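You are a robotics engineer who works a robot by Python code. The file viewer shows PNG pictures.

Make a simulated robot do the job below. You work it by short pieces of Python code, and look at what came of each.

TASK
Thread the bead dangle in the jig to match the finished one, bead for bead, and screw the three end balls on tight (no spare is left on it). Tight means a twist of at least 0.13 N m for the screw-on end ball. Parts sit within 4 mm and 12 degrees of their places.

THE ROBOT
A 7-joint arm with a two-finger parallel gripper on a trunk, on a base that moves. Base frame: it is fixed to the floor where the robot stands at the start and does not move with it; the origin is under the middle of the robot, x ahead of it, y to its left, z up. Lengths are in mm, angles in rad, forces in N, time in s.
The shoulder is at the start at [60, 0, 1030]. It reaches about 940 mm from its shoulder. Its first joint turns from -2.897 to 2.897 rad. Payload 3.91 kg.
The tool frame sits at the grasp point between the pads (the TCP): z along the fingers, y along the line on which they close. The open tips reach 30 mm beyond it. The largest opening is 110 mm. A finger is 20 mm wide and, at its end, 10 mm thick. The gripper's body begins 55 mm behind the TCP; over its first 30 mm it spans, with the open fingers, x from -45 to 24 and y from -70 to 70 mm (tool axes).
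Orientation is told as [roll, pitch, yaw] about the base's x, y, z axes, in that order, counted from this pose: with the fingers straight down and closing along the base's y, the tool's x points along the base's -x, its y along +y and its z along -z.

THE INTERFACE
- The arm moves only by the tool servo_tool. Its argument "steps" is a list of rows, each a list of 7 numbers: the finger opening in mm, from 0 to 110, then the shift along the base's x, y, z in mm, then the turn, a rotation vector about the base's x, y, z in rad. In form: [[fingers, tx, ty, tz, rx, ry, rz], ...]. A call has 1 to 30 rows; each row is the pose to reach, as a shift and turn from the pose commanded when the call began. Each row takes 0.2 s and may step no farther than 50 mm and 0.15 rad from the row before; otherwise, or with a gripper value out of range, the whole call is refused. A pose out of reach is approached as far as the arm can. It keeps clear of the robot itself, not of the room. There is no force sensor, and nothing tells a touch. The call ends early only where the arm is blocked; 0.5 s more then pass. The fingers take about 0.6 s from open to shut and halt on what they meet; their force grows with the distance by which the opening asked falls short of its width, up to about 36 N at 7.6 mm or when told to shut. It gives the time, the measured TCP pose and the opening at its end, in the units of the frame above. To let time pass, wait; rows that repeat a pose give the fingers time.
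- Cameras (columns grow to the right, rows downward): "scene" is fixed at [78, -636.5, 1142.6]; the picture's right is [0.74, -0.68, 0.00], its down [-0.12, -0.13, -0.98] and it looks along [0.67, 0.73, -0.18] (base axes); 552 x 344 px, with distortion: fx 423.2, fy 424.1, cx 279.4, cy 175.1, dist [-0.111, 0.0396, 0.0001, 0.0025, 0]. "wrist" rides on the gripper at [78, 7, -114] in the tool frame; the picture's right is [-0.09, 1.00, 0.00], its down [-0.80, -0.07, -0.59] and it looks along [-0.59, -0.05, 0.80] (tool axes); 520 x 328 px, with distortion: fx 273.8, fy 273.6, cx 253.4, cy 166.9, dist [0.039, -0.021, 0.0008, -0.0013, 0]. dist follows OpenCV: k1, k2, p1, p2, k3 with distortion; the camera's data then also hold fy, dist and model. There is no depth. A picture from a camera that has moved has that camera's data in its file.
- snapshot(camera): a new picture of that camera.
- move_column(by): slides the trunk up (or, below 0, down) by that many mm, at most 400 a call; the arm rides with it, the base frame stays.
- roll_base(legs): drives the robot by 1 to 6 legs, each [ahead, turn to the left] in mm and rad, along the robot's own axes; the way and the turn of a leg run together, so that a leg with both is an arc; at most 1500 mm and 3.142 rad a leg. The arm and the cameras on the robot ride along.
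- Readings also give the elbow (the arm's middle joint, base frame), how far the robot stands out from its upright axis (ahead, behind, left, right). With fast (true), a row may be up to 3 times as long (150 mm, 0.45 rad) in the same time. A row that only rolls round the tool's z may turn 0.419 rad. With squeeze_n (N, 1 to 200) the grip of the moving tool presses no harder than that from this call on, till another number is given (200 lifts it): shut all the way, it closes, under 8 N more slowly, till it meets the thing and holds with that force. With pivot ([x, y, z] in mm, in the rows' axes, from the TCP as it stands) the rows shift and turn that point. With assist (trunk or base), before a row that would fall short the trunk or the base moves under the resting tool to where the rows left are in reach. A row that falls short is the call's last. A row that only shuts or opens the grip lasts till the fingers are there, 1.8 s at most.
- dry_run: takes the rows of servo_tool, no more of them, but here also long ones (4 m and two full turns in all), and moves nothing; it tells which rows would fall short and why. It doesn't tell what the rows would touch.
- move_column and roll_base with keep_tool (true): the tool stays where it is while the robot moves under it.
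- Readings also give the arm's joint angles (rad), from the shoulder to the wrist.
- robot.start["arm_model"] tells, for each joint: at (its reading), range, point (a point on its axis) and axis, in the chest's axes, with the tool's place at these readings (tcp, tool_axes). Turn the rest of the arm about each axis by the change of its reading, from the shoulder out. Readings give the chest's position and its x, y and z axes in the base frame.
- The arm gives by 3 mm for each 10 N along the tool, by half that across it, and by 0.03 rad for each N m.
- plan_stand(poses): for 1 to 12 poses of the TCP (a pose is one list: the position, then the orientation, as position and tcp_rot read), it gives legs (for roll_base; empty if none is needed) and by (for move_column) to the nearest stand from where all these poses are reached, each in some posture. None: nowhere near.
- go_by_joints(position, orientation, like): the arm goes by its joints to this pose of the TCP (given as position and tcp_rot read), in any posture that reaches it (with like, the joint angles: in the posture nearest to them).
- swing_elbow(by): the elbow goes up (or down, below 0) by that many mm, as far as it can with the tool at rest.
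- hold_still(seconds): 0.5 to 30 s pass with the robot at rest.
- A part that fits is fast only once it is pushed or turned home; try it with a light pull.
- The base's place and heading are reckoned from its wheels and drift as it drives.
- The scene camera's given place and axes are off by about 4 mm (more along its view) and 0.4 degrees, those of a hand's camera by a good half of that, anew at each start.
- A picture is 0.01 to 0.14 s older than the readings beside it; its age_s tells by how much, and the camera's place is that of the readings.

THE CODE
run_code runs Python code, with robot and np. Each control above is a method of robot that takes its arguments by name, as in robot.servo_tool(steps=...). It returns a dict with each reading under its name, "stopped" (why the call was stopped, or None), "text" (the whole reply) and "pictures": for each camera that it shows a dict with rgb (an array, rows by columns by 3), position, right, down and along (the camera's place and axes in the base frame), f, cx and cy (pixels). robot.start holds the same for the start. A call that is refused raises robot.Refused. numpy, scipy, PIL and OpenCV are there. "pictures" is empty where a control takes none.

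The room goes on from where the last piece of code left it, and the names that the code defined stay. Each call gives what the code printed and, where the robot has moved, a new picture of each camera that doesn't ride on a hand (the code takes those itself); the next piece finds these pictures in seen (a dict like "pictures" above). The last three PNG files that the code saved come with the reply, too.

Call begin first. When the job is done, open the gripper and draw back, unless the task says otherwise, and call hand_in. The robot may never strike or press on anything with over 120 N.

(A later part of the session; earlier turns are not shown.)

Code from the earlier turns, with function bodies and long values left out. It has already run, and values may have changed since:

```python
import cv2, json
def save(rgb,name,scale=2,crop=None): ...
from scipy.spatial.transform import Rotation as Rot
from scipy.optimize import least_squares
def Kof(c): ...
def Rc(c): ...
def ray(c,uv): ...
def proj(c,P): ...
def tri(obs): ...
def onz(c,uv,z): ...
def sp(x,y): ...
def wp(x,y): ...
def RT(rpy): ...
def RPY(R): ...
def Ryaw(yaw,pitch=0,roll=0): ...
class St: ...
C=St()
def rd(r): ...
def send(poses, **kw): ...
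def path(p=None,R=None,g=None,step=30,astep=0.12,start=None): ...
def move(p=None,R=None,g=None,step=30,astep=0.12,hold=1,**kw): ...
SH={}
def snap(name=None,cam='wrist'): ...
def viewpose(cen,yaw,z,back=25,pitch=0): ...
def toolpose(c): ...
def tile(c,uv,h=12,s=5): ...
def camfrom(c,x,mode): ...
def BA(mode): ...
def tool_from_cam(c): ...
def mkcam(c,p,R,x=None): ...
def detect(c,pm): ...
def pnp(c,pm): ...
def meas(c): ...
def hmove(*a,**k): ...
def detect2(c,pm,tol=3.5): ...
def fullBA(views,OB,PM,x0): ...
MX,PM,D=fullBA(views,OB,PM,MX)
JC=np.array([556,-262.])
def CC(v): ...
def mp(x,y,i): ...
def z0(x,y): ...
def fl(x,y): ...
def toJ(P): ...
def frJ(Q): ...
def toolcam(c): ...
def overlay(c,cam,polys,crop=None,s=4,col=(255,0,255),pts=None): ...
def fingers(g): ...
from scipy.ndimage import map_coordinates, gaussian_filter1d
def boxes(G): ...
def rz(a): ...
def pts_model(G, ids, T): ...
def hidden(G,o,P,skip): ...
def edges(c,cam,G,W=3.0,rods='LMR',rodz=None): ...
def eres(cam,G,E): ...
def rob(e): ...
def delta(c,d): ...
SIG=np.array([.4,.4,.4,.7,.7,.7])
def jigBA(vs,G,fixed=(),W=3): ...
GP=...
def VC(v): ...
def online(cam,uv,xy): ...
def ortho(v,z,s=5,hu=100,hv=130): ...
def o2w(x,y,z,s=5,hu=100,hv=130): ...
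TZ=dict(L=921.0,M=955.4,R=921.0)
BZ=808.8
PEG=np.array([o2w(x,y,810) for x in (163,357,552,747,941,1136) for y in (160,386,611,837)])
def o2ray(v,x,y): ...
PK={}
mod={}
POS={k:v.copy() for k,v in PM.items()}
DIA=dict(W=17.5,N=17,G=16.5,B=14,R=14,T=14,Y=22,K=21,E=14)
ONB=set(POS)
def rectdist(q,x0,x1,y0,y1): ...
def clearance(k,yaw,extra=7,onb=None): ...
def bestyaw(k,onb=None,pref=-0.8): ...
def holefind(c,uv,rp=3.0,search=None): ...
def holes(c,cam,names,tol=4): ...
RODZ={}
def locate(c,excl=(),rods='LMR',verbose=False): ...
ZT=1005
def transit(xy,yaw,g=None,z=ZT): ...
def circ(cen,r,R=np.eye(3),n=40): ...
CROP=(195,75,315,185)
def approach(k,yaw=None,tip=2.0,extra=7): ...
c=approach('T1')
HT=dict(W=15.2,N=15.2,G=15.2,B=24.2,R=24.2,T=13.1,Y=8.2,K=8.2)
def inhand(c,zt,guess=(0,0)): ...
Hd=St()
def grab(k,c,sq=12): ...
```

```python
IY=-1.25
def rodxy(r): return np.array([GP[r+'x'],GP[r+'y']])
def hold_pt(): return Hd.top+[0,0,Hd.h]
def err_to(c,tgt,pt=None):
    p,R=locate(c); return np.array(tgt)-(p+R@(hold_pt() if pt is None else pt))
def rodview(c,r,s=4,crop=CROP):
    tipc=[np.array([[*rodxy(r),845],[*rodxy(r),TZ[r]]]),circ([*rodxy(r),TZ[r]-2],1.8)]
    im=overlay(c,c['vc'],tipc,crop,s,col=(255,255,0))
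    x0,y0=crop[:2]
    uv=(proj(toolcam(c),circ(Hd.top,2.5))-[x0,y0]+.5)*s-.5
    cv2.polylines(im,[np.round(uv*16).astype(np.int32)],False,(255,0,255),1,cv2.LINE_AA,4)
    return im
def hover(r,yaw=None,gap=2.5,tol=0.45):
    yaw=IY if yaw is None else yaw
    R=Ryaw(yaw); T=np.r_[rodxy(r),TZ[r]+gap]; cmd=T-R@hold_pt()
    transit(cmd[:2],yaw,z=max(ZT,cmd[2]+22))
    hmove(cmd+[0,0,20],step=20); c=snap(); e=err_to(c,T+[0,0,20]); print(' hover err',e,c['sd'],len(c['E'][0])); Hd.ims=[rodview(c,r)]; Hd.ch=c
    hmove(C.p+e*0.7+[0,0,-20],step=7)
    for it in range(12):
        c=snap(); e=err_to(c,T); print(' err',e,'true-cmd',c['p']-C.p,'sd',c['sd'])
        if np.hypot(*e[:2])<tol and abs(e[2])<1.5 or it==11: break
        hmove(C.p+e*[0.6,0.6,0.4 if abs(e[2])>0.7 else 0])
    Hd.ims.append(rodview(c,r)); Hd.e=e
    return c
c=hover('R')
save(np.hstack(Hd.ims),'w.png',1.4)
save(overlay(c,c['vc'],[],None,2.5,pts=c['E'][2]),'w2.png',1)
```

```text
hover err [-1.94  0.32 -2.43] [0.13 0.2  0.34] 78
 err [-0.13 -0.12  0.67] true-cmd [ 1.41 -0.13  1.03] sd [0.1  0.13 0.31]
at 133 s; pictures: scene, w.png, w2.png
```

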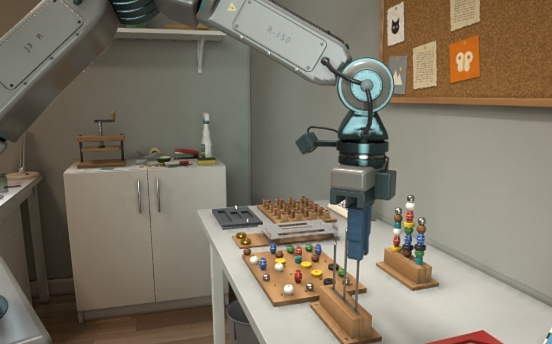

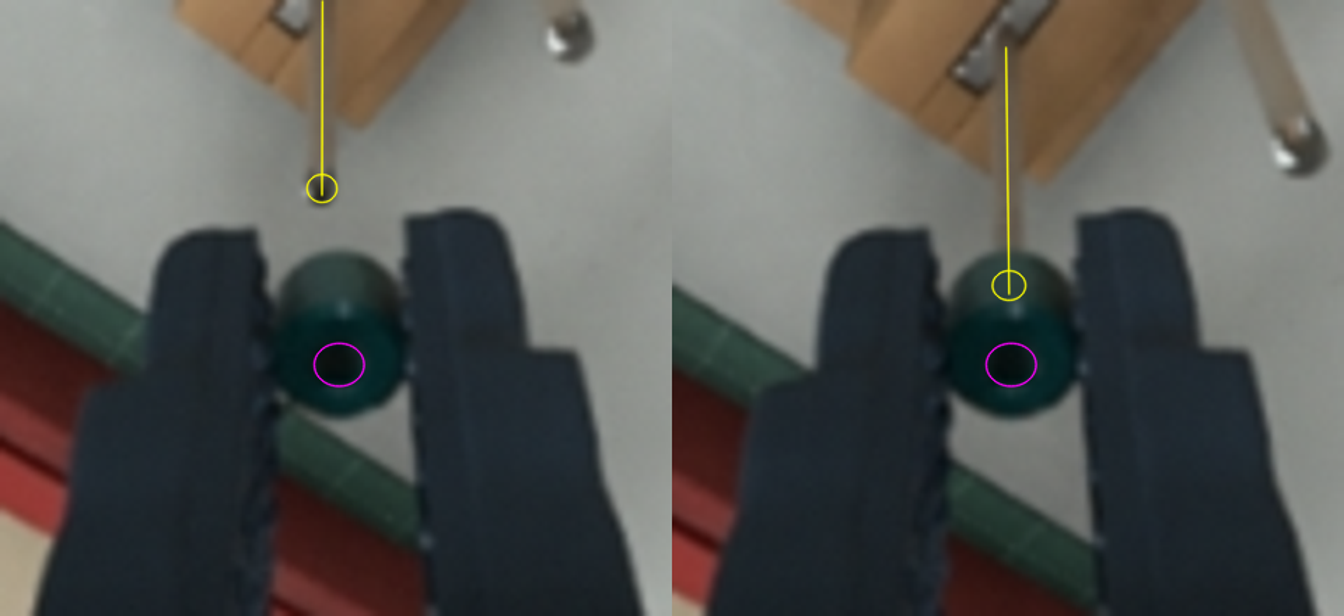

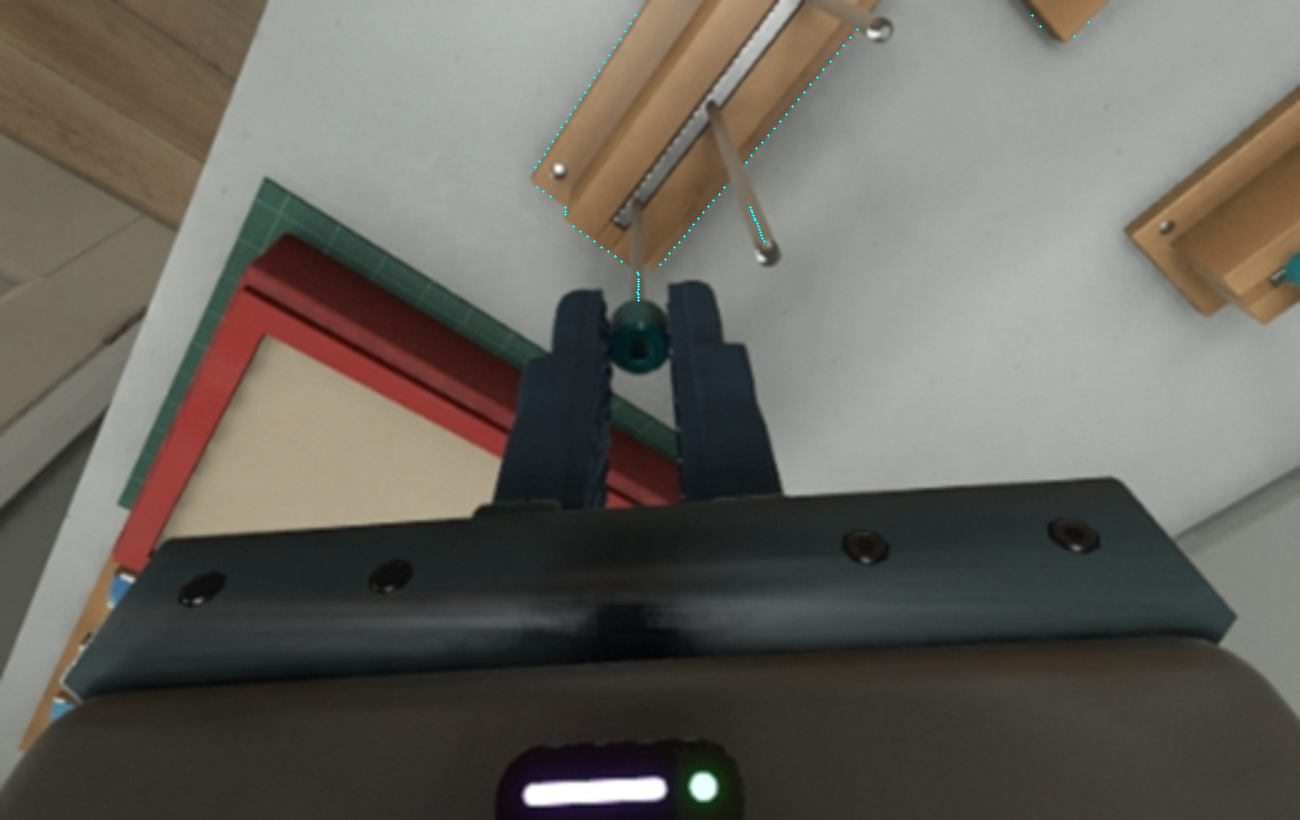

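```python
ims=[]
for dz,st in ((-7,1.5),(-14,3)):
    r=hmove(C.p+[0,0,dz],step=st); c=snap(); e=err_to(c,np.r_[rodxy('R'),TZ['R']]); print(e,c['p']-C.p,r['gripper_width']); ims.append(overlay(c,c['vc'],[],CROP,5))
save(np.hstack(ims),'w.png',1)
```

```text
[-0.09  0.34  4.1 ] [ 1.39 -0.58  2.1 ] 13.2
[-0.03 -0.2  19.  ] [ 1.32 -0.04  1.2 ] 13.2
at 136 s; pictures: scene, w.png
```

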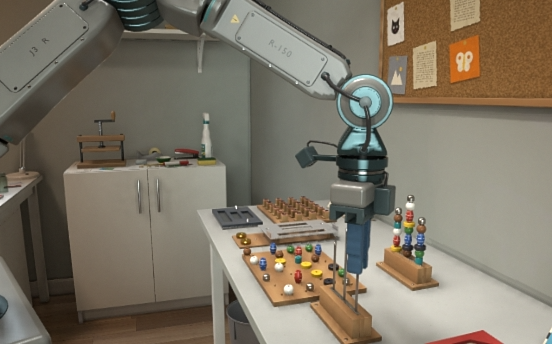

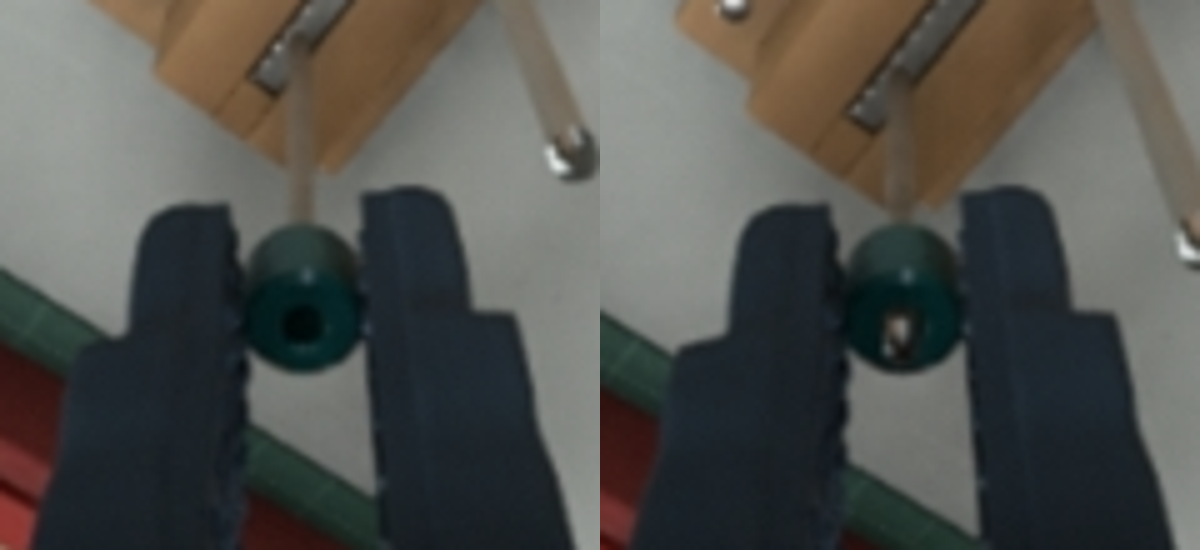

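```python
STACK=dict(L=[],M=[],R=[])
def stacktop(r): return 838.4+sum(HT[k[0]] for k in STACK[r])
def release(r,zmin=910):
    z=max(zmin,stacktop(r)+3+hold_pt()[2])
    if C.p[2]>z: hmove([C.p[0],C.p[1],z],step=6)
    c=snap(); e=err_to(c,np.r_[rodxy(r),stacktop(r)]); print(' at release',e); Hd.ims.append(overlay(c,c['vc'],[],CROP,4))
    move(g=Hd.g+6,hold=3); STACK[r].append(Hd.k); RODZ[r]=stacktop(r)+10
    move(C.p+[0,0,20],step=10,hold=0); hmove([C.p[0],C.p[1],ZT],step=25); c=snap(); locate(c)
    Hd.ims.append(overlay(c,c['vc'],[circ([*rodxy(r),stacktop(r)],DIA[Hd.k[0]]/2)],(195,25,315,135),4))
    return c
Hd.ims=[]
c=release('R')
sc=snap(cam='scene')
save(np.hstack(Hd.ims),'w.png',1.3)
save(sc['rgb'],'w2.png',5,(230,185,450,344))
```

```text
at release [  0.48  -0.23 -39.1 ]
at 140 s; pictures: scene, w.png, w2.png
```

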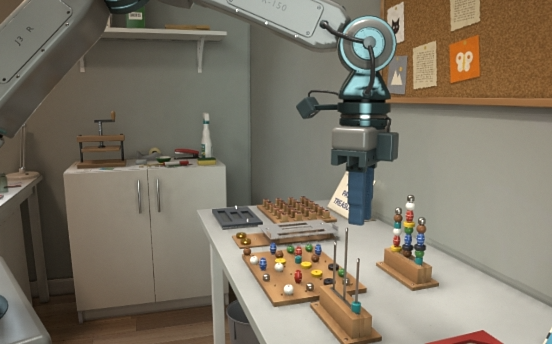

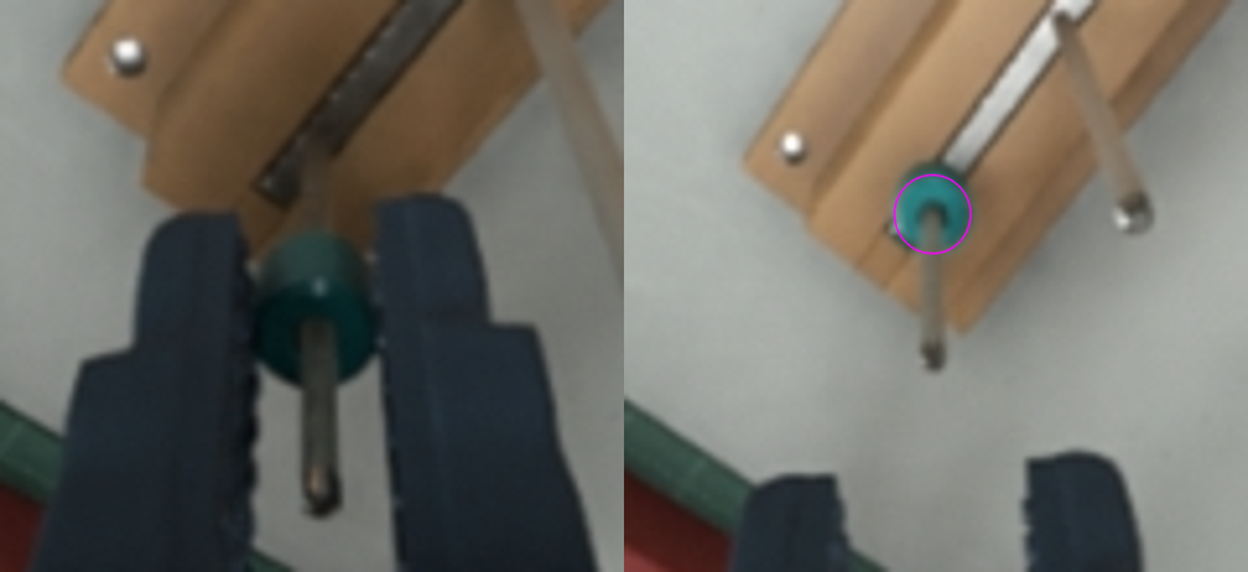

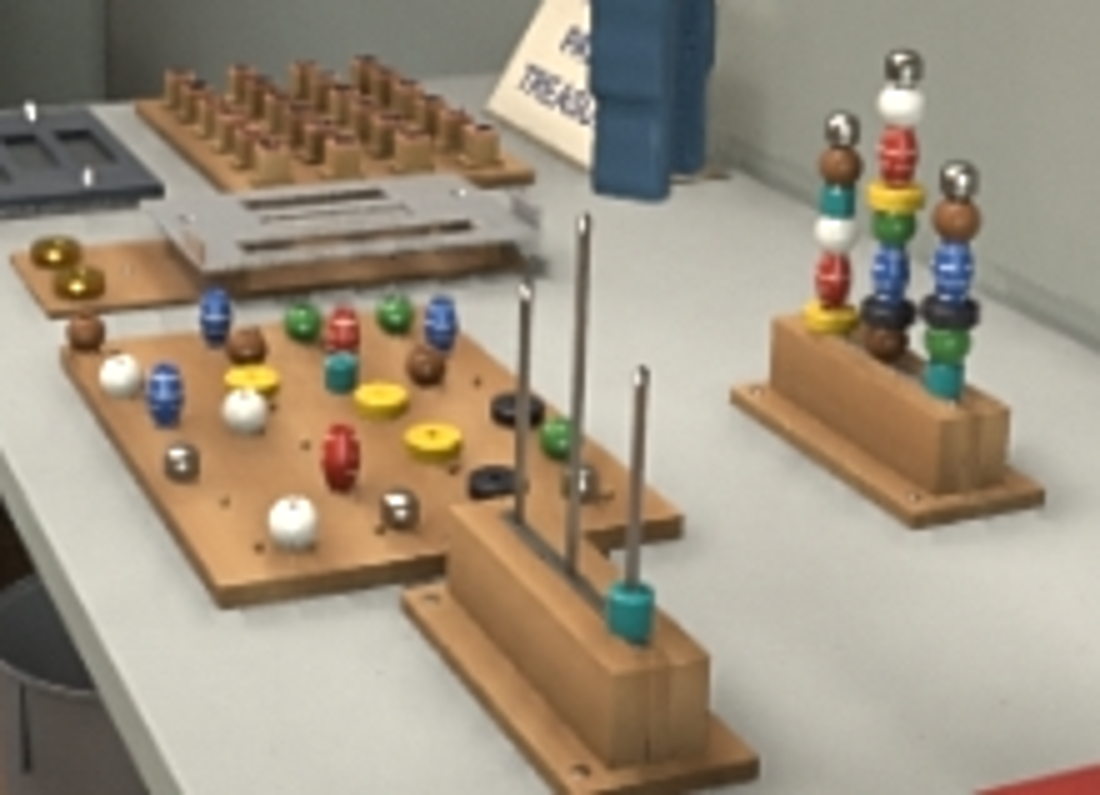

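```python
def fetch(k,r,tip=2.0,extra=7,yaw=None):
    c=approach(k,yaw,tip,extra); grab(k,c); a=np.hstack(Hd.ims)
    assert abs(Hd.g-DIA[k[0]])<3.5, 'width'
    c=hover(r); Hd.ims.append(np.zeros_like(Hd.ims[0]))
    save(np.vstack([a,np.hstack(Hd.ims)]),'w.png',1)
fetch('G3','R')
```

```text
G3 yaw -1.4 clear [ 7.09  4.82 30.52]
 hover err [-0.58 -1.23 -1.1 ]
 low err [-0.32  1.03 -0.87]
 err [-0.5  -0.79  0.67] sd [0.07 0.1  0.12]
 err [-0.44 -0.8   0.65] sd [0.08 0.1  0.13]
 err [-0.5   0.43  0.69] sd [0.08 0.1  0.13]
 before closing, top in tool frame [ 0.55 -0.42 16.14]
  t=149.4 p=[ 673.8 -160.7  840.2] rot=[-0.001, 0.003, -1.4] g=15.9 stop=None
 closed [ 0.9  -0.42 16.07] (array([ 0.41, -0.5 , 16.07]), np.float64(0.9563939664397519))
 lifted (array([ 0.7 , -0.34, 16.07]), np.float64(0.9094938897684269)) 15.9
 hover err [ 1.38  0.39 -1.49] [0.11 0.16 0.33] 86
 err [-1.2   0.23  0.24] true-cmd [ 0.16 -0.54  0.8 ] sd [0.1  0.14 0.31]
 err [-1.36  0.2   0.05] true-cmd [ 1.04 -0.64  0.99] sd [0.1  0.14 0.31]
 err [-0.8  -0.47  0.02] true-cmd [ 1.31 -0.12  1.02] sd [0.1  0.14 0.31]
 err [-0.02  0.26 -0.07] true-cmd [ 1.   -0.55  1.12] sd [0.1  0.14 0.31]
at 158 s; pictures: scene, w.png
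```

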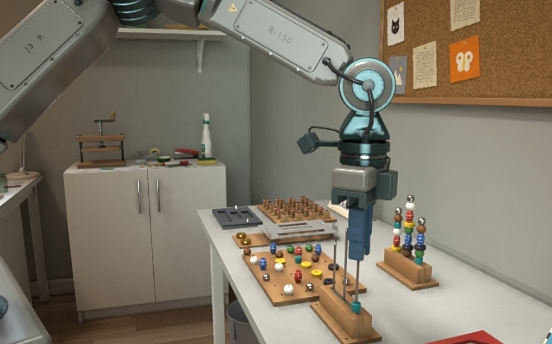

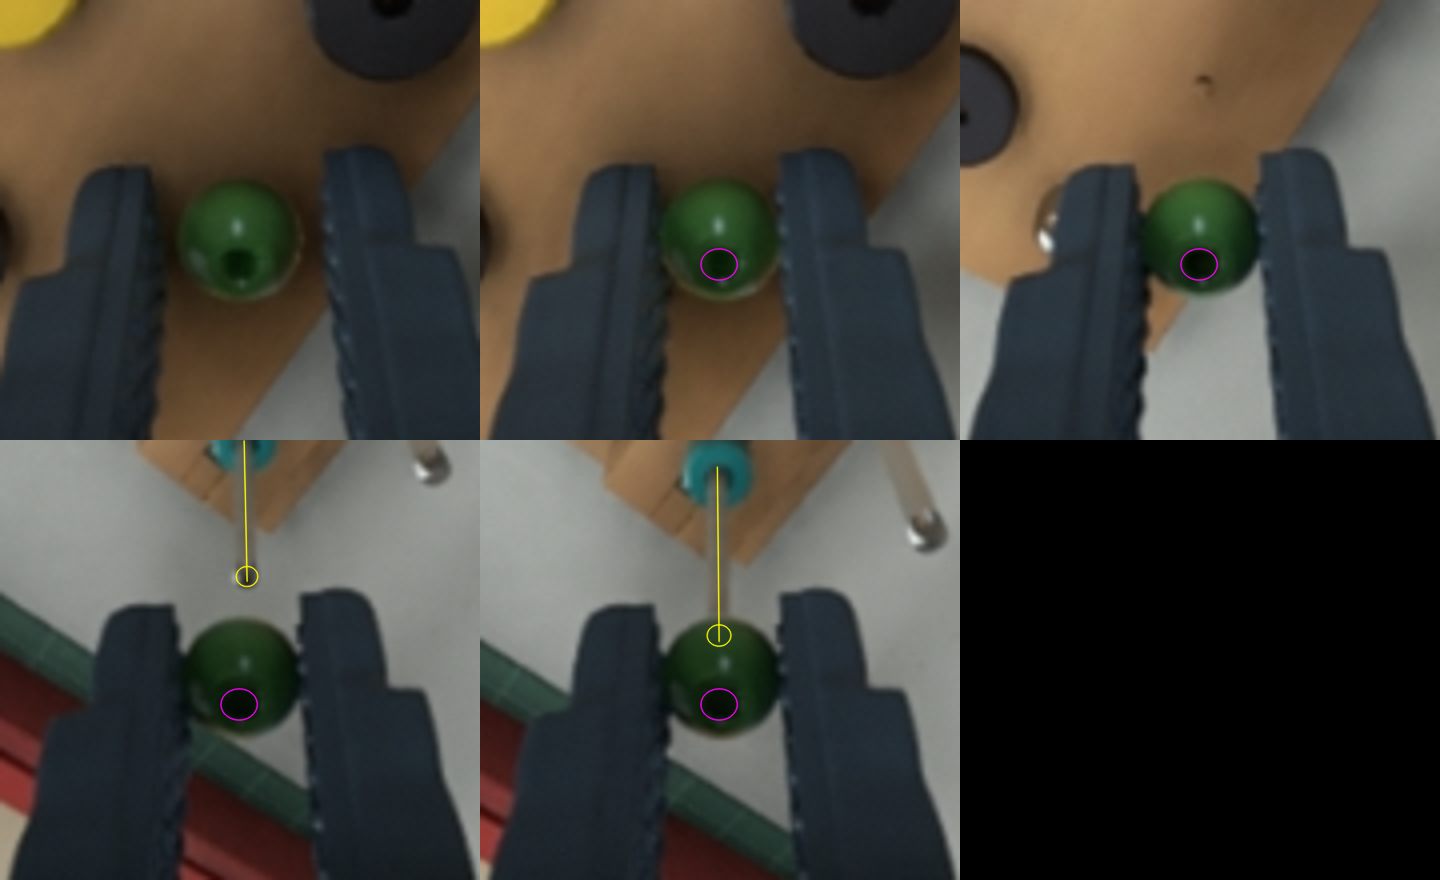

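```python
def beadshift(c0,c1):
    cam=toolcam(c0); uv=proj(cam,Hd.top+[0,0,Hd.h*0.3])[0]; rr=int(DIA[Hd.k[0]]/2*1.75*0.8)
    a=tile(c0,uv,rr,4).astype(np.float32); b=tile(c1,uv,rr+6,4).astype(np.float32)
    m=cv2.matchTemplate(b,a,cv2.TM_CCOEFF_NORMED); _,v,_,l=cv2.minMaxLoc(m)
    return (np.array(l)-24)/4,round(v,2)
def thread(r,rel=True):
    c0=snap(); Hd.ims=[]
    T=np.r_[rodxy(r),TZ[r]]
    hmove(C.p+[0,0,-7.5],step=1.5); c=snap(); e=err_to(c,T); sh=beadshift(c0,c); print(' in',e,'true-cmd',c['p']-C.p,'shift',sh); Hd.ims.append(overlay(c,c['vc'],[],CROP,4))
    if np.abs(sh[0]).max()>1.6 or e[2]<2.5 or np.hypot(*e[:2])>1.5:
        save(np.hstack(Hd.ims),'w2.png',1.5); raise RuntimeError('check insertion')
    z=max(C.p[2]-Hd.h,stacktop(r)+3+hold_pt()[2])
    if z<C.p[2]-1:
        hmove([C.p[0]+0.4*e[0],C.p[1]+0.4*e[1],z],step=3); c=snap(); e=err_to(c,T); sh=beadshift(c0,c); print(' through',e,'true-cmd',c['p']-C.p,'shift',sh)
        if np.abs(sh[0]).max()>2.6 or np.hypot(*e[:2])>1.8:
            Hd.ims.append(overlay(c,c['vc'],[],CROP,4)); save(np.hstack(Hd.ims),'w2.png',1.5); raise RuntimeError('check insertion 2')
    if rel: release(r)
    save(np.hstack(Hd.ims),'w2.png',1)
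thread('R')
```

```text
in [-0.43  0.79  4.69] true-cmd [ 1.43 -1.08  1.35] shift (array([0., 0.]), 0.99)
 through [ 0.54  0.23 21.13] true-cmd [ 0.66 -0.8   0.11] shift (array([0.  , 0.75]), 0.61)
 at release [  0.12   0.47 -27.81]
at 166 s; pictures: scene, w2.png
```

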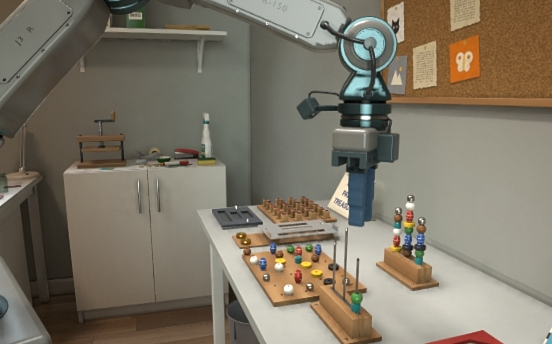

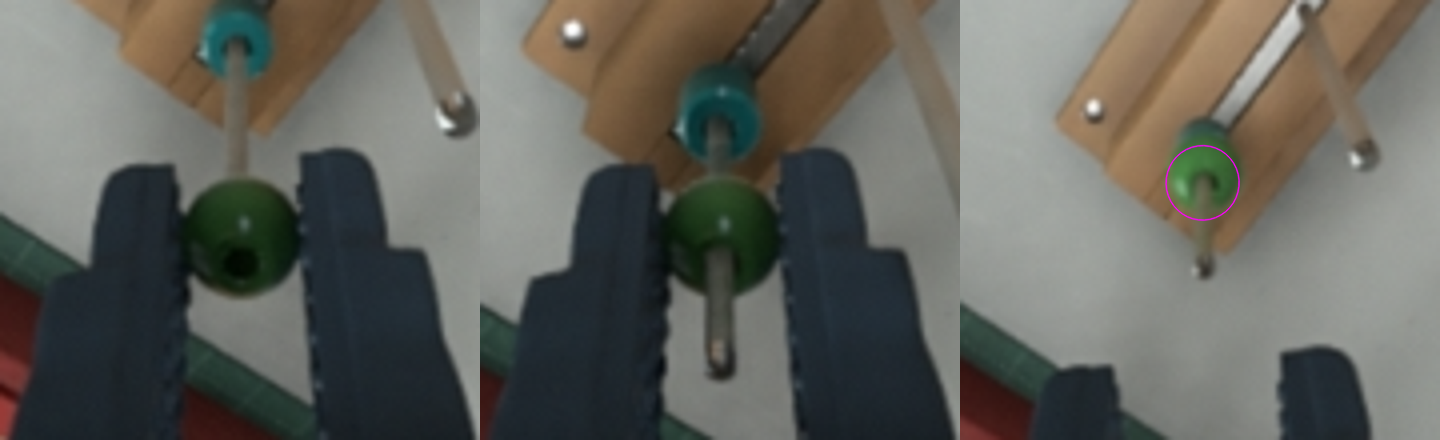

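```python
fetch('K2','R',tip=1.8)
```

```text
K2 yaw -0.8 clear [15.18  7.6  64.31]
 hover err [-1.67 -1.01 -0.8 ]
 low err [1.07 0.34 1.04]
 err [-0.55  0.15 -0.56] sd [0.06 0.05 0.09]
 before closing, top in tool frame [ 0.49 -0.29 24.16]
  t=173.6 p=[ 689.6 -125.4  840.1] rot=[-0.001, 0.003, -0.798] g=19.9 stop=None
 closed [ 0.67  0.49 23.5 ] (array([ 0.44, -0.12, 23.5 ]), np.float64(0.8986800525612533))
 lifted None 19.9
 hover err [-0.43  0.44 -1.85] [0.12 0.19 0.35] 79
 err [-0.67  0.16 -0.29] true-cmd [ 0.95 -0.32  1.59] sd [0.1  0.14 0.33]
 err [-0.21  1.    0.65] true-cmd [ 0.86 -1.28  0.65] sd [0.1  0.13 0.32]
 err [-0.22  0.97  0.66] true-cmd [ 0.99 -1.85  0.63] sd [0.11 0.13 0.32]
 err [-0.61 -0.29  0.58] true-cmd [ 1.51 -1.16  0.71] sd [0.1  0.13 0.31]
 err [ 0.55 -0.1   1.  ] true-cmd [ 0.72 -1.15  0.3 ] sd [0.1  0.13 0.32]
 err [-0.12 -1.02  0.13] true-cmd [ 1.07 -0.16  0.77] sd [0.1  0.13 0.32]
 err [ 0.5  -0.2   0.43] true-cmd [ 0.52 -0.4   0.47] sd [0.1  0.13 0.31]
 err [-0.31  0.55 -0.34] true-cmd [ 1.03 -1.03  1.23] sd [0.1  0.13 0.33]
 err [-0.32  0.53 -0.33] true-cmd [ 1.23 -1.34  1.23] sd [0.1  0.13 0.32]
 err [-0.3  -1.   -0.02] true-cmd [ 1.39 -0.13  0.91] sd [0.1  0.13 0.32]
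 err [-0.29 -0.98  0.  ] true-cmd [1.56 0.45 0.89] sd [0.1  0.13 0.32]
 err [0.19 1.29 0.23] true-cmd [ 1.28 -1.23  0.67] sd [0.11 0.14 0.33]
at 189 s; pictures: scene, w.png
```

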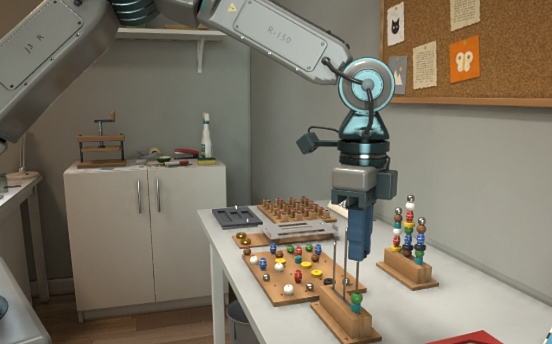

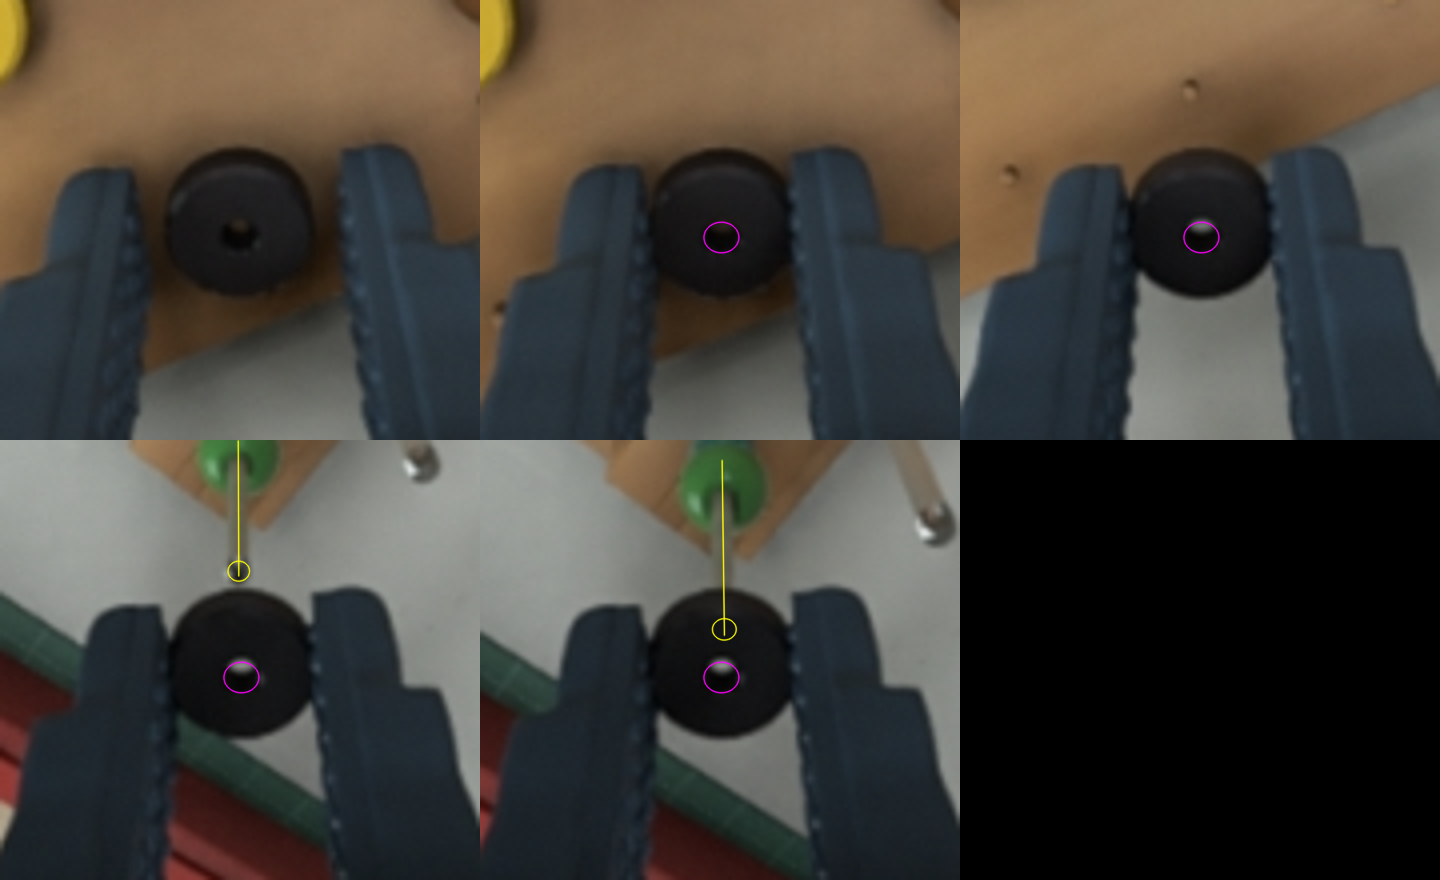

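```python
def align(T,tol=0.45,n=14,off=np.array([1.2,2.5,3.0]),pt=None,ztol=1.2):
    for it in range(n):
        c=snap(); e=err_to(c,T,pt); print('  err',e,'true-cmd',c['p']-C.p)
        if (np.hypot(*e[:2])<tol+0.03*it and abs(e[2])<ztol) or it==n-1: break
        P=C.p+e*(0.7 if it<1 else 0.55)
        ps=[(C.g,P+off,C.R)]*2+[(C.g,P+off*s,C.R) for s in (0.66,0.33,0,0,0)]
        send(ps)
    return c,e
c,e=align(np.r_[rodxy('R'),TZ['R']+2.5],tol=0.2,n=8)
```

```text
err [0.2  1.29 0.23] true-cmd [ 1.27 -1.24  0.67]
  err [-0.52  0.33  0.62] true-cmd [ 1.81 -1.18  0.12]
  err [-0.44 -0.69 -0.05] true-cmd [ 2.02 -0.34  0.44]
  err [ 1.17  0.71 -1.03] true-cmd [ 0.66 -1.34  1.45]
  err [-0.42 -0.44 -0.55] true-cmd [ 1.6  -0.6   1.54]
  err [ 1.44  0.73 -0.34] true-cmd [-0.   -1.52  1.63]
  err [ 0.49 -1.14  0.83] true-cmd [ 0.14 -0.04  0.64]
  err [-1.43  0.15  0.21] true-cmd [ 1.84 -0.7   0.8 ]
at 199 s; pictures: scene
```

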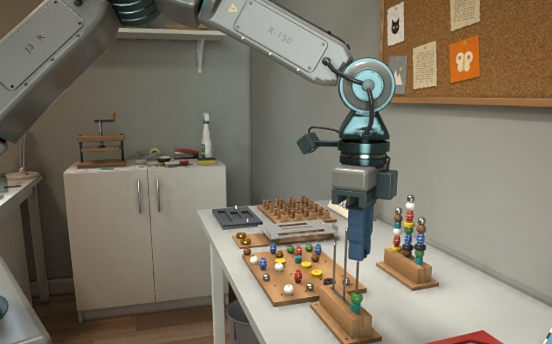

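```python
rng=np.random.default_rng(0)
def align(T,tol=0.42,n=20,pt=None,ztol=1.2,offs=None):
    offs=[] if offs is None else offs; log=[]
    for it in range(n):
        c=snap(); e=err_to(c,T,pt); log.append(round(float(np.hypot(*e[:2])),2))
        offs.append(C.p+e)
        if (np.hypot(*e[:2])<tol+0.02*it and abs(e[2])<ztol) or it==n-1: break
        P=np.mean(offs,0)
        if np.linalg.norm(P-C.p)<0.5: P=P+np.r_[0.5*e[:2],0]+rng.normal(0,0.2,3)
        hmove(P)
    print('  align',log,'final',e,'cmd-mean',C.p-np.mean(offs,0))
    return c,e
def hover(r,yaw=None,gap=2.2):
    yaw=IY if yaw is None else yaw
    R=Ryaw(yaw); T=np.r_[rodxy(r),TZ[r]+gap]; cmd=T-R@hold_pt()
    transit(cmd[:2],yaw,z=max(ZT,cmd[2]+22))
    hmove(cmd+[0,0,20],step=20); c=snap(); e=err_to(c,T+[0,0,20]); print(' hover err',e,c['sd'],len(c['E'][0])); Hd.ims=[rodview(c,r)]; Hd.ch=c
    P=C.p+e+[0,0,-20]
    hmove(C.p+e*[0.7,0.7,0.4]+[0,0,-20],step=7)
    c,e=align(T,offs=[P])
    Hd.ims.append(rodview(c,r)); Hd.e=e
    return c
c,e=align(np.r_[rodxy('R'),TZ['R']+2.2])
if np.hypot(*e[:2])<0.8: thread('R')
```

```text
align [1.44, 1.35, 1.38, 0.71, 0.72, 1.24, 0.18] final [-0.13 -0.13  0.32] cmd-mean [ 0.26  0.71 -0.17]
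 in [ 0.61 -0.76  4.48] true-cmd [ 0.21 -0.34  1.52] shift (array([-0.5,  0. ]), 0.64)
 through [-1.56 -1.3  12.54] true-cmd [2.19 0.54 1.66] shift (array([-0.75,  2.5 ]), 0.4)
Traceback (most recent call last):
  File "code27", line 25, in <module>
    if np.hypot(*e[:2])<0.8: thread('R')
                             ~~~~~~^^^^^
  File "code24", line 17, in thread
    Hd.ims.append(overlay(c,c['vc'],[],CROP,4)); save(np.hstack(Hd.ims),'w2.png',1.5); raise RuntimeError('check insertion 2')
                                                                                       ^^^^^^^^^^^^^^^^^^^^^^^^^^^^^^^^^^^^^^^
RuntimeError: check insertion 2
at 206 s; pictures: scene, w2.png
```

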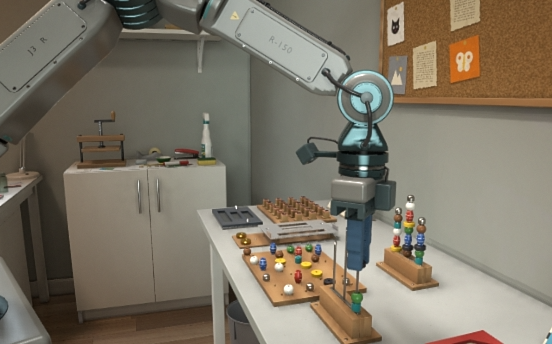

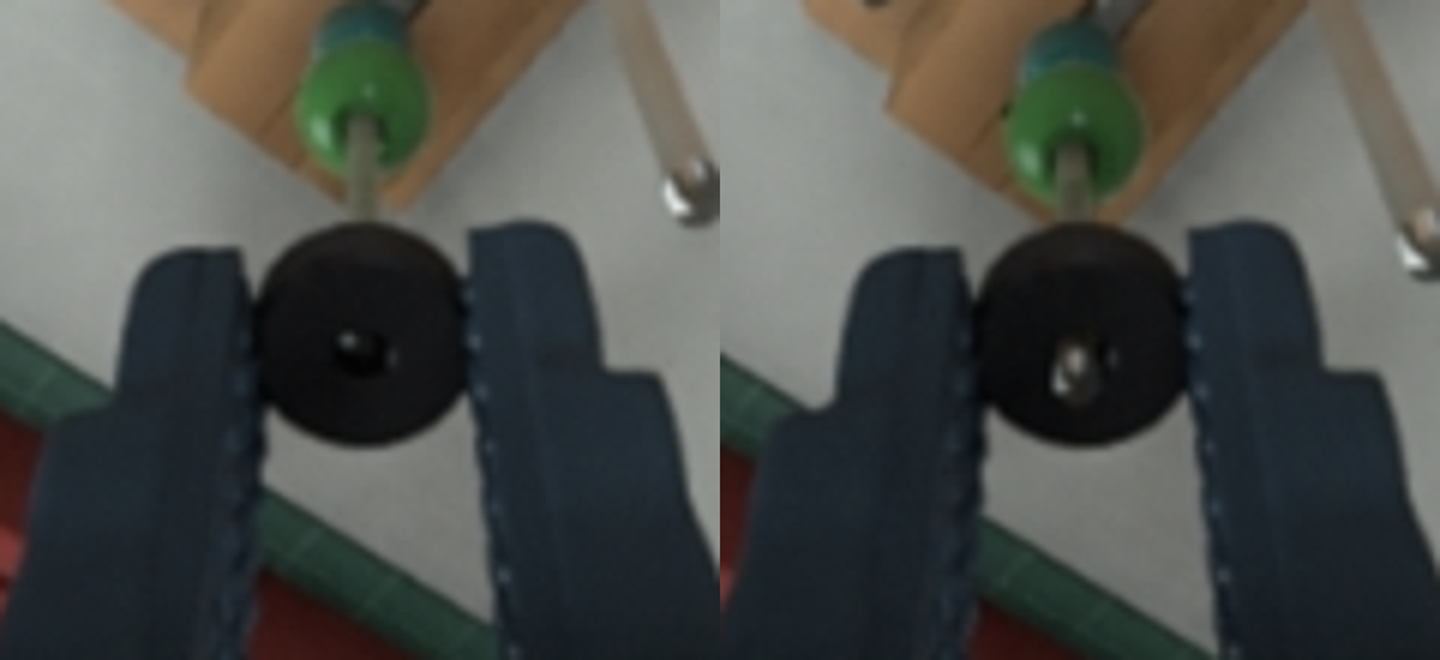

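```python
hmove(C.p+[-0.9,-0.9,0]); c=snap(); print(err_to(c,np.r_[rodxy('R'),TZ['R']]))
Hd.ims=[rodview(c,'R')]
c=release('R'); Hd.ims.append(rodview(c,'R',4,(195,25,315,135)))
save(np.vstack([np.hstack(Hd.ims[:2]),np.hstack(Hd.ims[2:])]),'w2.png',1.3)
```

```text
[-0.52 -0.15 12.87]
 at release [  0.91   0.05 -13.27]
at 211 s; pictures: scene, w2.png
```

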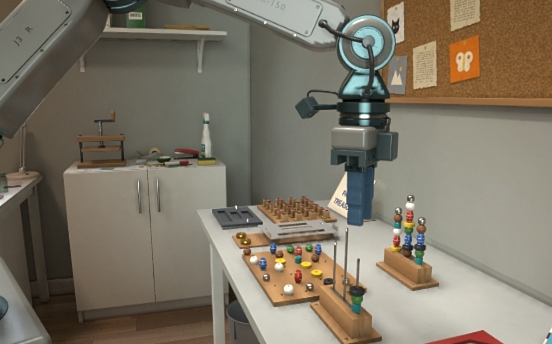

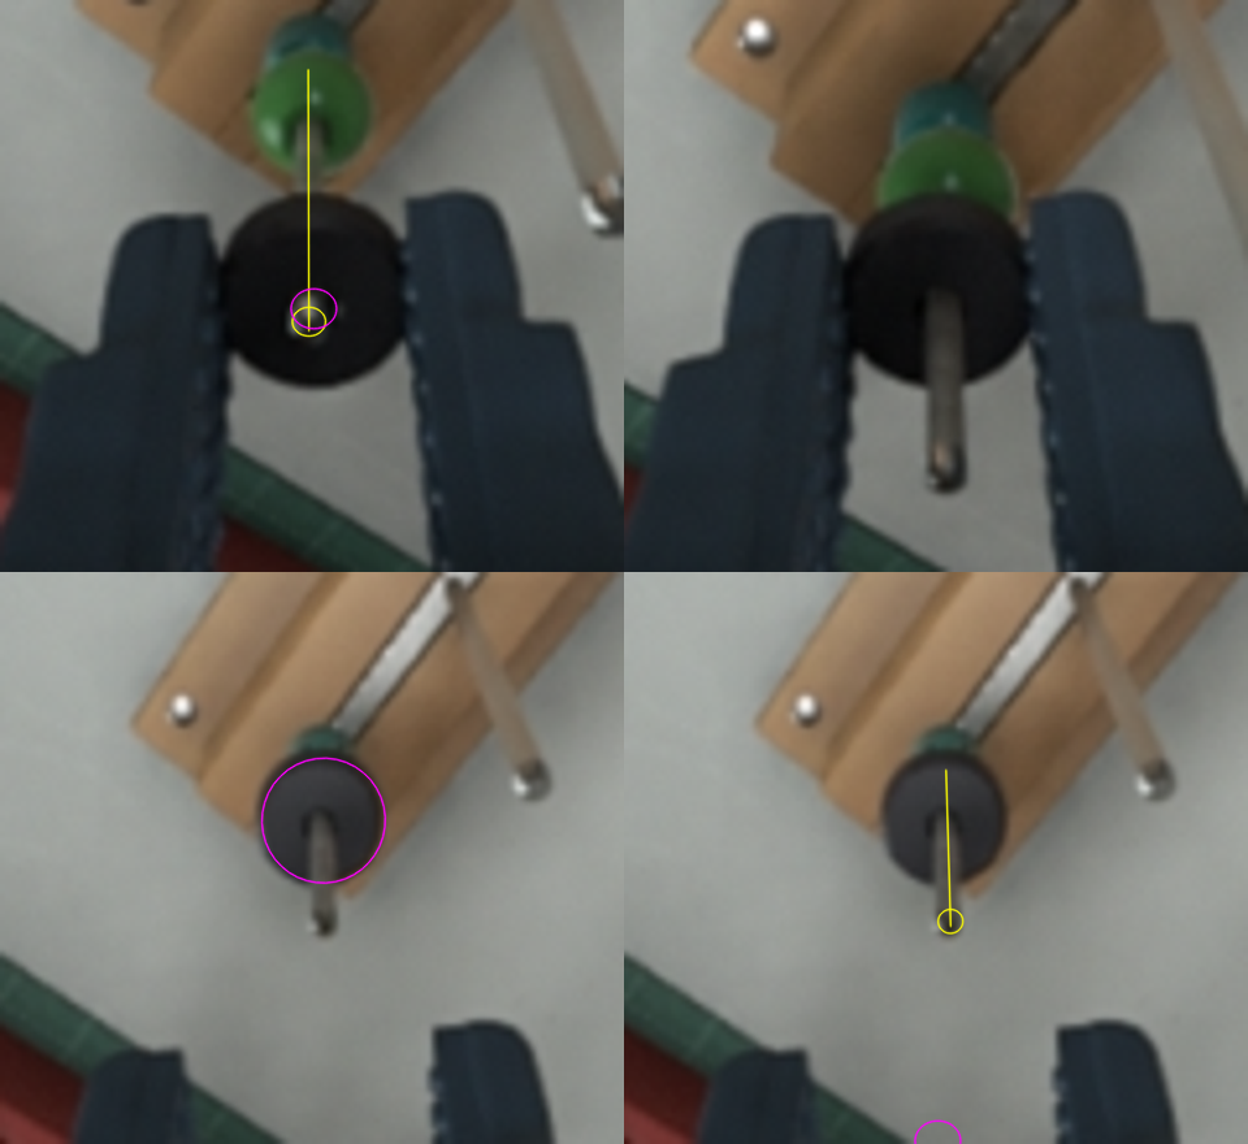

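```python
def tipfind(c,cam,r,rad=1.9):
    P=np.r_[rodxy(r),TZ[r]-rad]; uv=proj(cam,P)[0]; dep=(P-cam['position'])@cam['along']; rp=rad*cam['f']/dep
    ax=uv-proj(cam,P-[0,0,5])[0]; ax/=np.linalg.norm(ax); nx=np.array([-ax[1],ax[0]])
    im=c['rgb'].astype(float); cen=uv.copy()
    for it in range(3):
        pts=[];ns=[]
        rays=[(cen,np.cos(a)*ax+np.sin(a)*nx) for a in np.linspace(-1.57,1.57,15)]+[(cen-ax*t,sg*nx) for t in (1,2,3,4,5) for sg in (1,-1)]
        for o,d in rays:
            ss=np.arange(rp+4.5,rp-2.5,-0.1); q=o+ss[:,None]*d
            pr=np.stack([map_coordinates(im[...,ch],[q[:,1],q[:,0]],order=1) for ch in range(3)],1)
            bg=pr[:12].mean(0); df=np.linalg.norm(pr-bg,axis=1); m=df[15:].max()
            if m<25 or df[:15].max()>0.35*m: continue
            j=np.argmax(df>min(0.5*m,55)); pts.append(q[j]); ns.append(d)
        if len(pts)<8: return None
        pts=np.array(pts);ns=np.array(ns)
        o=least_squares(lambda x:np.r_[((pts-x[:2])*ns).sum(1)-x[2],(x[2]-rp)*1.0],np.r_[cen,rp],loss='cauchy',f_scale=0.3); cen=o.x[:2]
    return onz(cam,cen,P[2])[:2]-P[:2],round(o.x[2]/rp*rad,2),len(pts),cen
for v in ['j0','j1','j3','j5','f18']:
    print(v,[ (lambda t:(t[0],t[1],t[2]) if t else None)(tipfind(SH[v],VC(v),r)) for r in 'LMR'])
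rows=[]
for yaw in (-1.25,-0.42):
    hmove(*viewpose(JC,yaw,1005,15)); c=snap(); locate(c,rods='',verbose=True)
    print([ (lambda t:(t[0],t[1],t[2]) if t else None)(tipfind(c,c['vc'],r)) for r in 'LMR'])
    row=[]
    for r in 'LMR':
        uv=proj(c['vc'],np.r_[rodxy(r),TZ[r]-2])[0].round().astype(int)
        row.append(rodview(c,r,10,(uv[0]-20,uv[1]-28,uv[0]+20,uv[1]+12)))
    rows.append(np.hstack(row))
save(np.vstack(rows),'w.png',1)
```

```text
j0 [(array([0. , 0.1]), np.float64(1.89), 25), (array([-0.12,  0.16]), np.float64(1.84), 25), (array([-0.49,  0.38]), np.float64(2.1), 25)]
j1 [(array([0.02, 0.07]), np.float64(1.9), 25), (array([-0.22, -0.03]), np.float64(1.96), 25), (array([-0.  , -0.05]), np.float64(1.92), 25)]
j3 [(array([-0.35,  0.04]), np.float64(2.24), 25), (array([ 0.2 , -0.18]), np.float64(1.61), 25), (array([ 0.24, -0.27]), np.float64(1.55), 25)]
j5 [(array([-0.29,  0.01]), np.float64(1.98), 25), (array([-0.27, -0.08]), np.float64(1.94), 23), (array([0.69, 0.41]), np.float64(1.93), 25)]
f18 [(array([0.09, 0.07]), np.float64(1.73), 25), (array([0.15, 0.17]), np.float64(1.69), 25), (array([-0.05,  0.3 ]), np.float64(1.8), 25)]
  locate: edges 112 holes 0 d [ 0.91 -0.27  0.44 -0.22 -0.57  0.21] sd [0.16 0.19 0.32] true-cmd [ 0.93 -2.02 -0.06]
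[(array([-0.43,  0.1 ]), np.float64(2.16), 24), (array([-0.02,  0.02]), np.float64(1.75), 25), None]
  locate: edges 158 holes 7 d [ 0.69  0.11  0.01  0.05 -0.61 -0.67] sd [0.15 0.16 0.21] true-cmd [ 1.02 -0.11  0.51]
[(array([-0.21, -0.37]), np.float64(1.87), 25), (array([-0.06, -0.4 ]), np.float64(1.8), 25), (array([-0.56, -0.03]), np.float64(2.06), 25)]
at 215 s; pictures: scene, w.png
```

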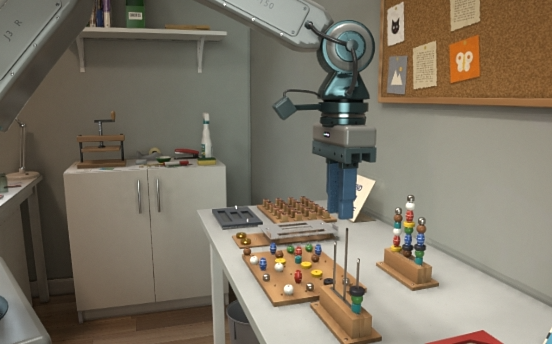

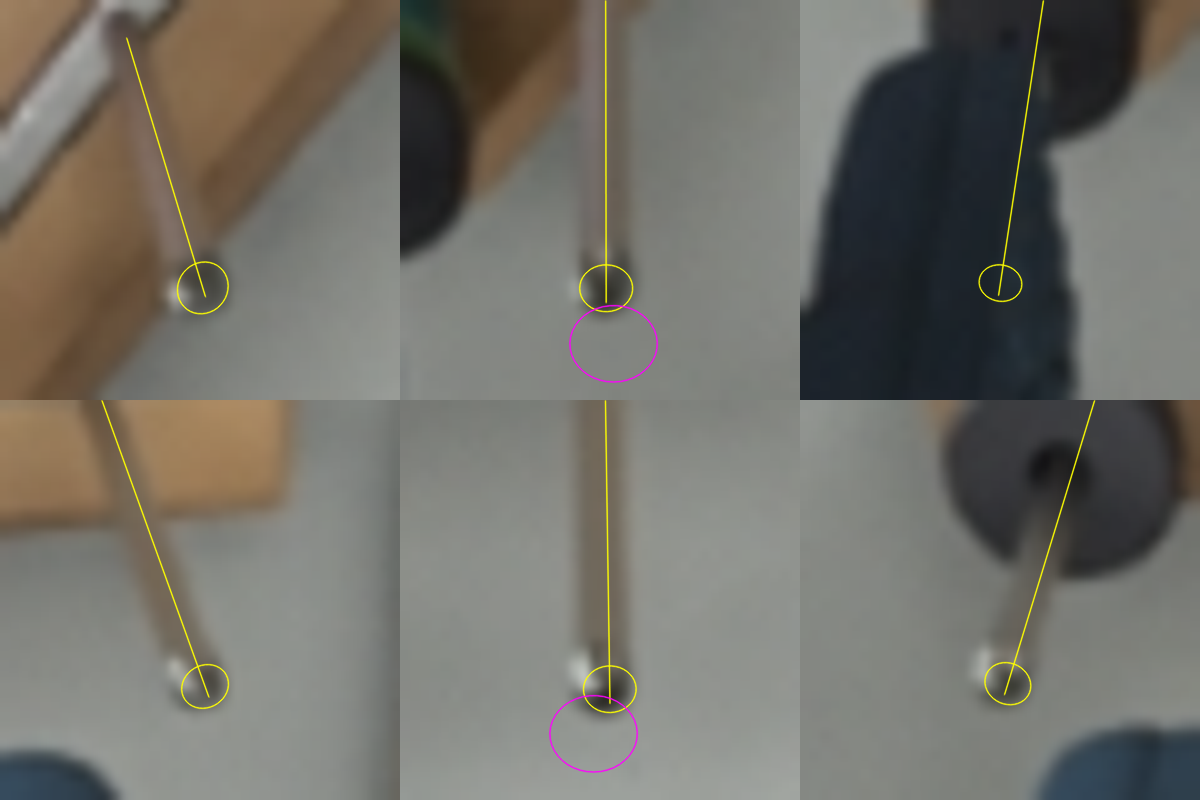

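```python
for r in 'LMR': GP[r+'x']-=0.15; GP[r+'y']-=0.3
def align(T,tol=0.42,n=20,pt=None,ztol=1.2,offs=None):
    offs=[] if offs is None else offs; log=[]
    for it in range(n):
        c=snap(); e=err_to(c,T,pt); log.append(round(float(np.hypot(*e[:2])),2))
        offs.append(C.p+e); Hd.mean=np.mean(offs,0)
        if (np.hypot(*e[:2])<tol+0.02*it and abs(e[2])<ztol and np.hypot(*(C.p-Hd.mean)[:2])<0.6+0.02*it) or it==n-1: break
        P=Hd.mean.copy()
        if np.linalg.norm(P-C.p)<0.4: P=P+np.r_[0.3*e[:2],0]+rng.normal(0,[0.15,0.15,0.4],3)
        hmove(P)
    Hd.offs=offs
    print('  align',log,'final',e,'cmd-mean',C.p-Hd.mean)
    return c,e
def hover(r,yaw=None,gap=2.2):
    yaw=IY if yaw is None else yaw
    R=Ryaw(yaw); T=np.r_[rodxy(r),TZ[r]+gap]; cmd=T-R@hold_pt()
    transit(cmd[:2],yaw,z=max(ZT,cmd[2]+22))
    hmove(cmd+[0,0,20],step=20); c=snap(); e=err_to(c,T+[0,0,20]); tf=tipfind(c,c['vc'],r); print(' hover err',e,c['sd'],len(c['E'][0]),'tip off',tf[:3] if tf else None); Hd.ims=[rodview(c,r)]; Hd.ch=c
    P=C.p+e+[0,0,-20]
    hmove(C.p+e*[0.7,0.7,0.4]+[0,0,-20],step=7)
    c,e=align(T,offs=[P])
    Hd.ims.append(rodview(c,r)); Hd.e=e
    return c
def thread(r,rel=True):
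    c0=snap(); Hd.ims=[]
    T=np.r_[rodxy(r),TZ[r]]; zf=stacktop(r)+2+hold_pt()[2]
    hmove([C.p[0],C.p[1],max(C.p[2]-7.5,zf)],step=1.5); c=snap(); e=err_to(c,T); sh=beadshift(c0,c); print(' in',e,'true-cmd',c['p']-C.p,'shift',sh); Hd.ims.append(overlay(c,c['vc'],[],CROP,4))
    if np.abs(sh[0]).max()>1.6 or e[2]<2.2 or np.hypot(*e[:2])>2.0:
        save(np.hstack(Hd.ims),'w2.png',1.5); raise RuntimeError('check insertion')
    Hd.offs.append(C.p+e); m=np.mean(Hd.offs,0)
    z=max(C.p[2]-Hd.h,zf)
    if z<C.p[2]-1:
        hmove([m[0],m[1],z],step=3); c=snap(); e=err_to(c,T); sh=beadshift(c0,c); print(' through',e,'true-cmd',c['p']-C.p,'shift',sh)
        if (np.abs(sh[0]).max()>2.6 and sh[1]>0.6) or np.hypot(*e[:2])>2.2:
            Hd.ims.append(overlay(c,c['vc'],[],CROP,4)); save(np.hstack(Hd.ims),'w2.png',1.5); raise RuntimeError('check insertion 2')
    if rel: release(r)
    save(np.hstack(Hd.ims),'w2.png',1)
fetch('B3','R',tip=5.0)
```

```text
B3 yaw -1.8 clear [ 7.89  3.54 65.52]
 hover err [ 1.79 -0.23 -0.35]
 low err [-2.49 -0.88 -0.23]
 err [-0.03  0.08 -0.13] sd [0.09 0.06 0.13]
 before closing, top in tool frame [ 0.13 -0.06 10.9 ]
  t=222.5 p=[720.9 -52.3 843.6] rot=[-0.001, 0.004, -1.796] g=13.3 stop=None
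 closed [ 0.46  0.05 11.4 ] (array([ 0.21, -1.12, 11.4 ]), np.float64(1.2892843967088712))
 lifted None 13.3
 hover err [ 0.18  0.09 -0.93] [0.11 0.17 0.34] 72 tip off (array([ 0.07, -0.25]), np.float64(1.73), 25)
  align [0.96, 0.21] final [-0.2   0.03 -0.99] cmd-mean [ 0.07 -0.01  0.33]
at 231 s; pictures: scene, w.png
```

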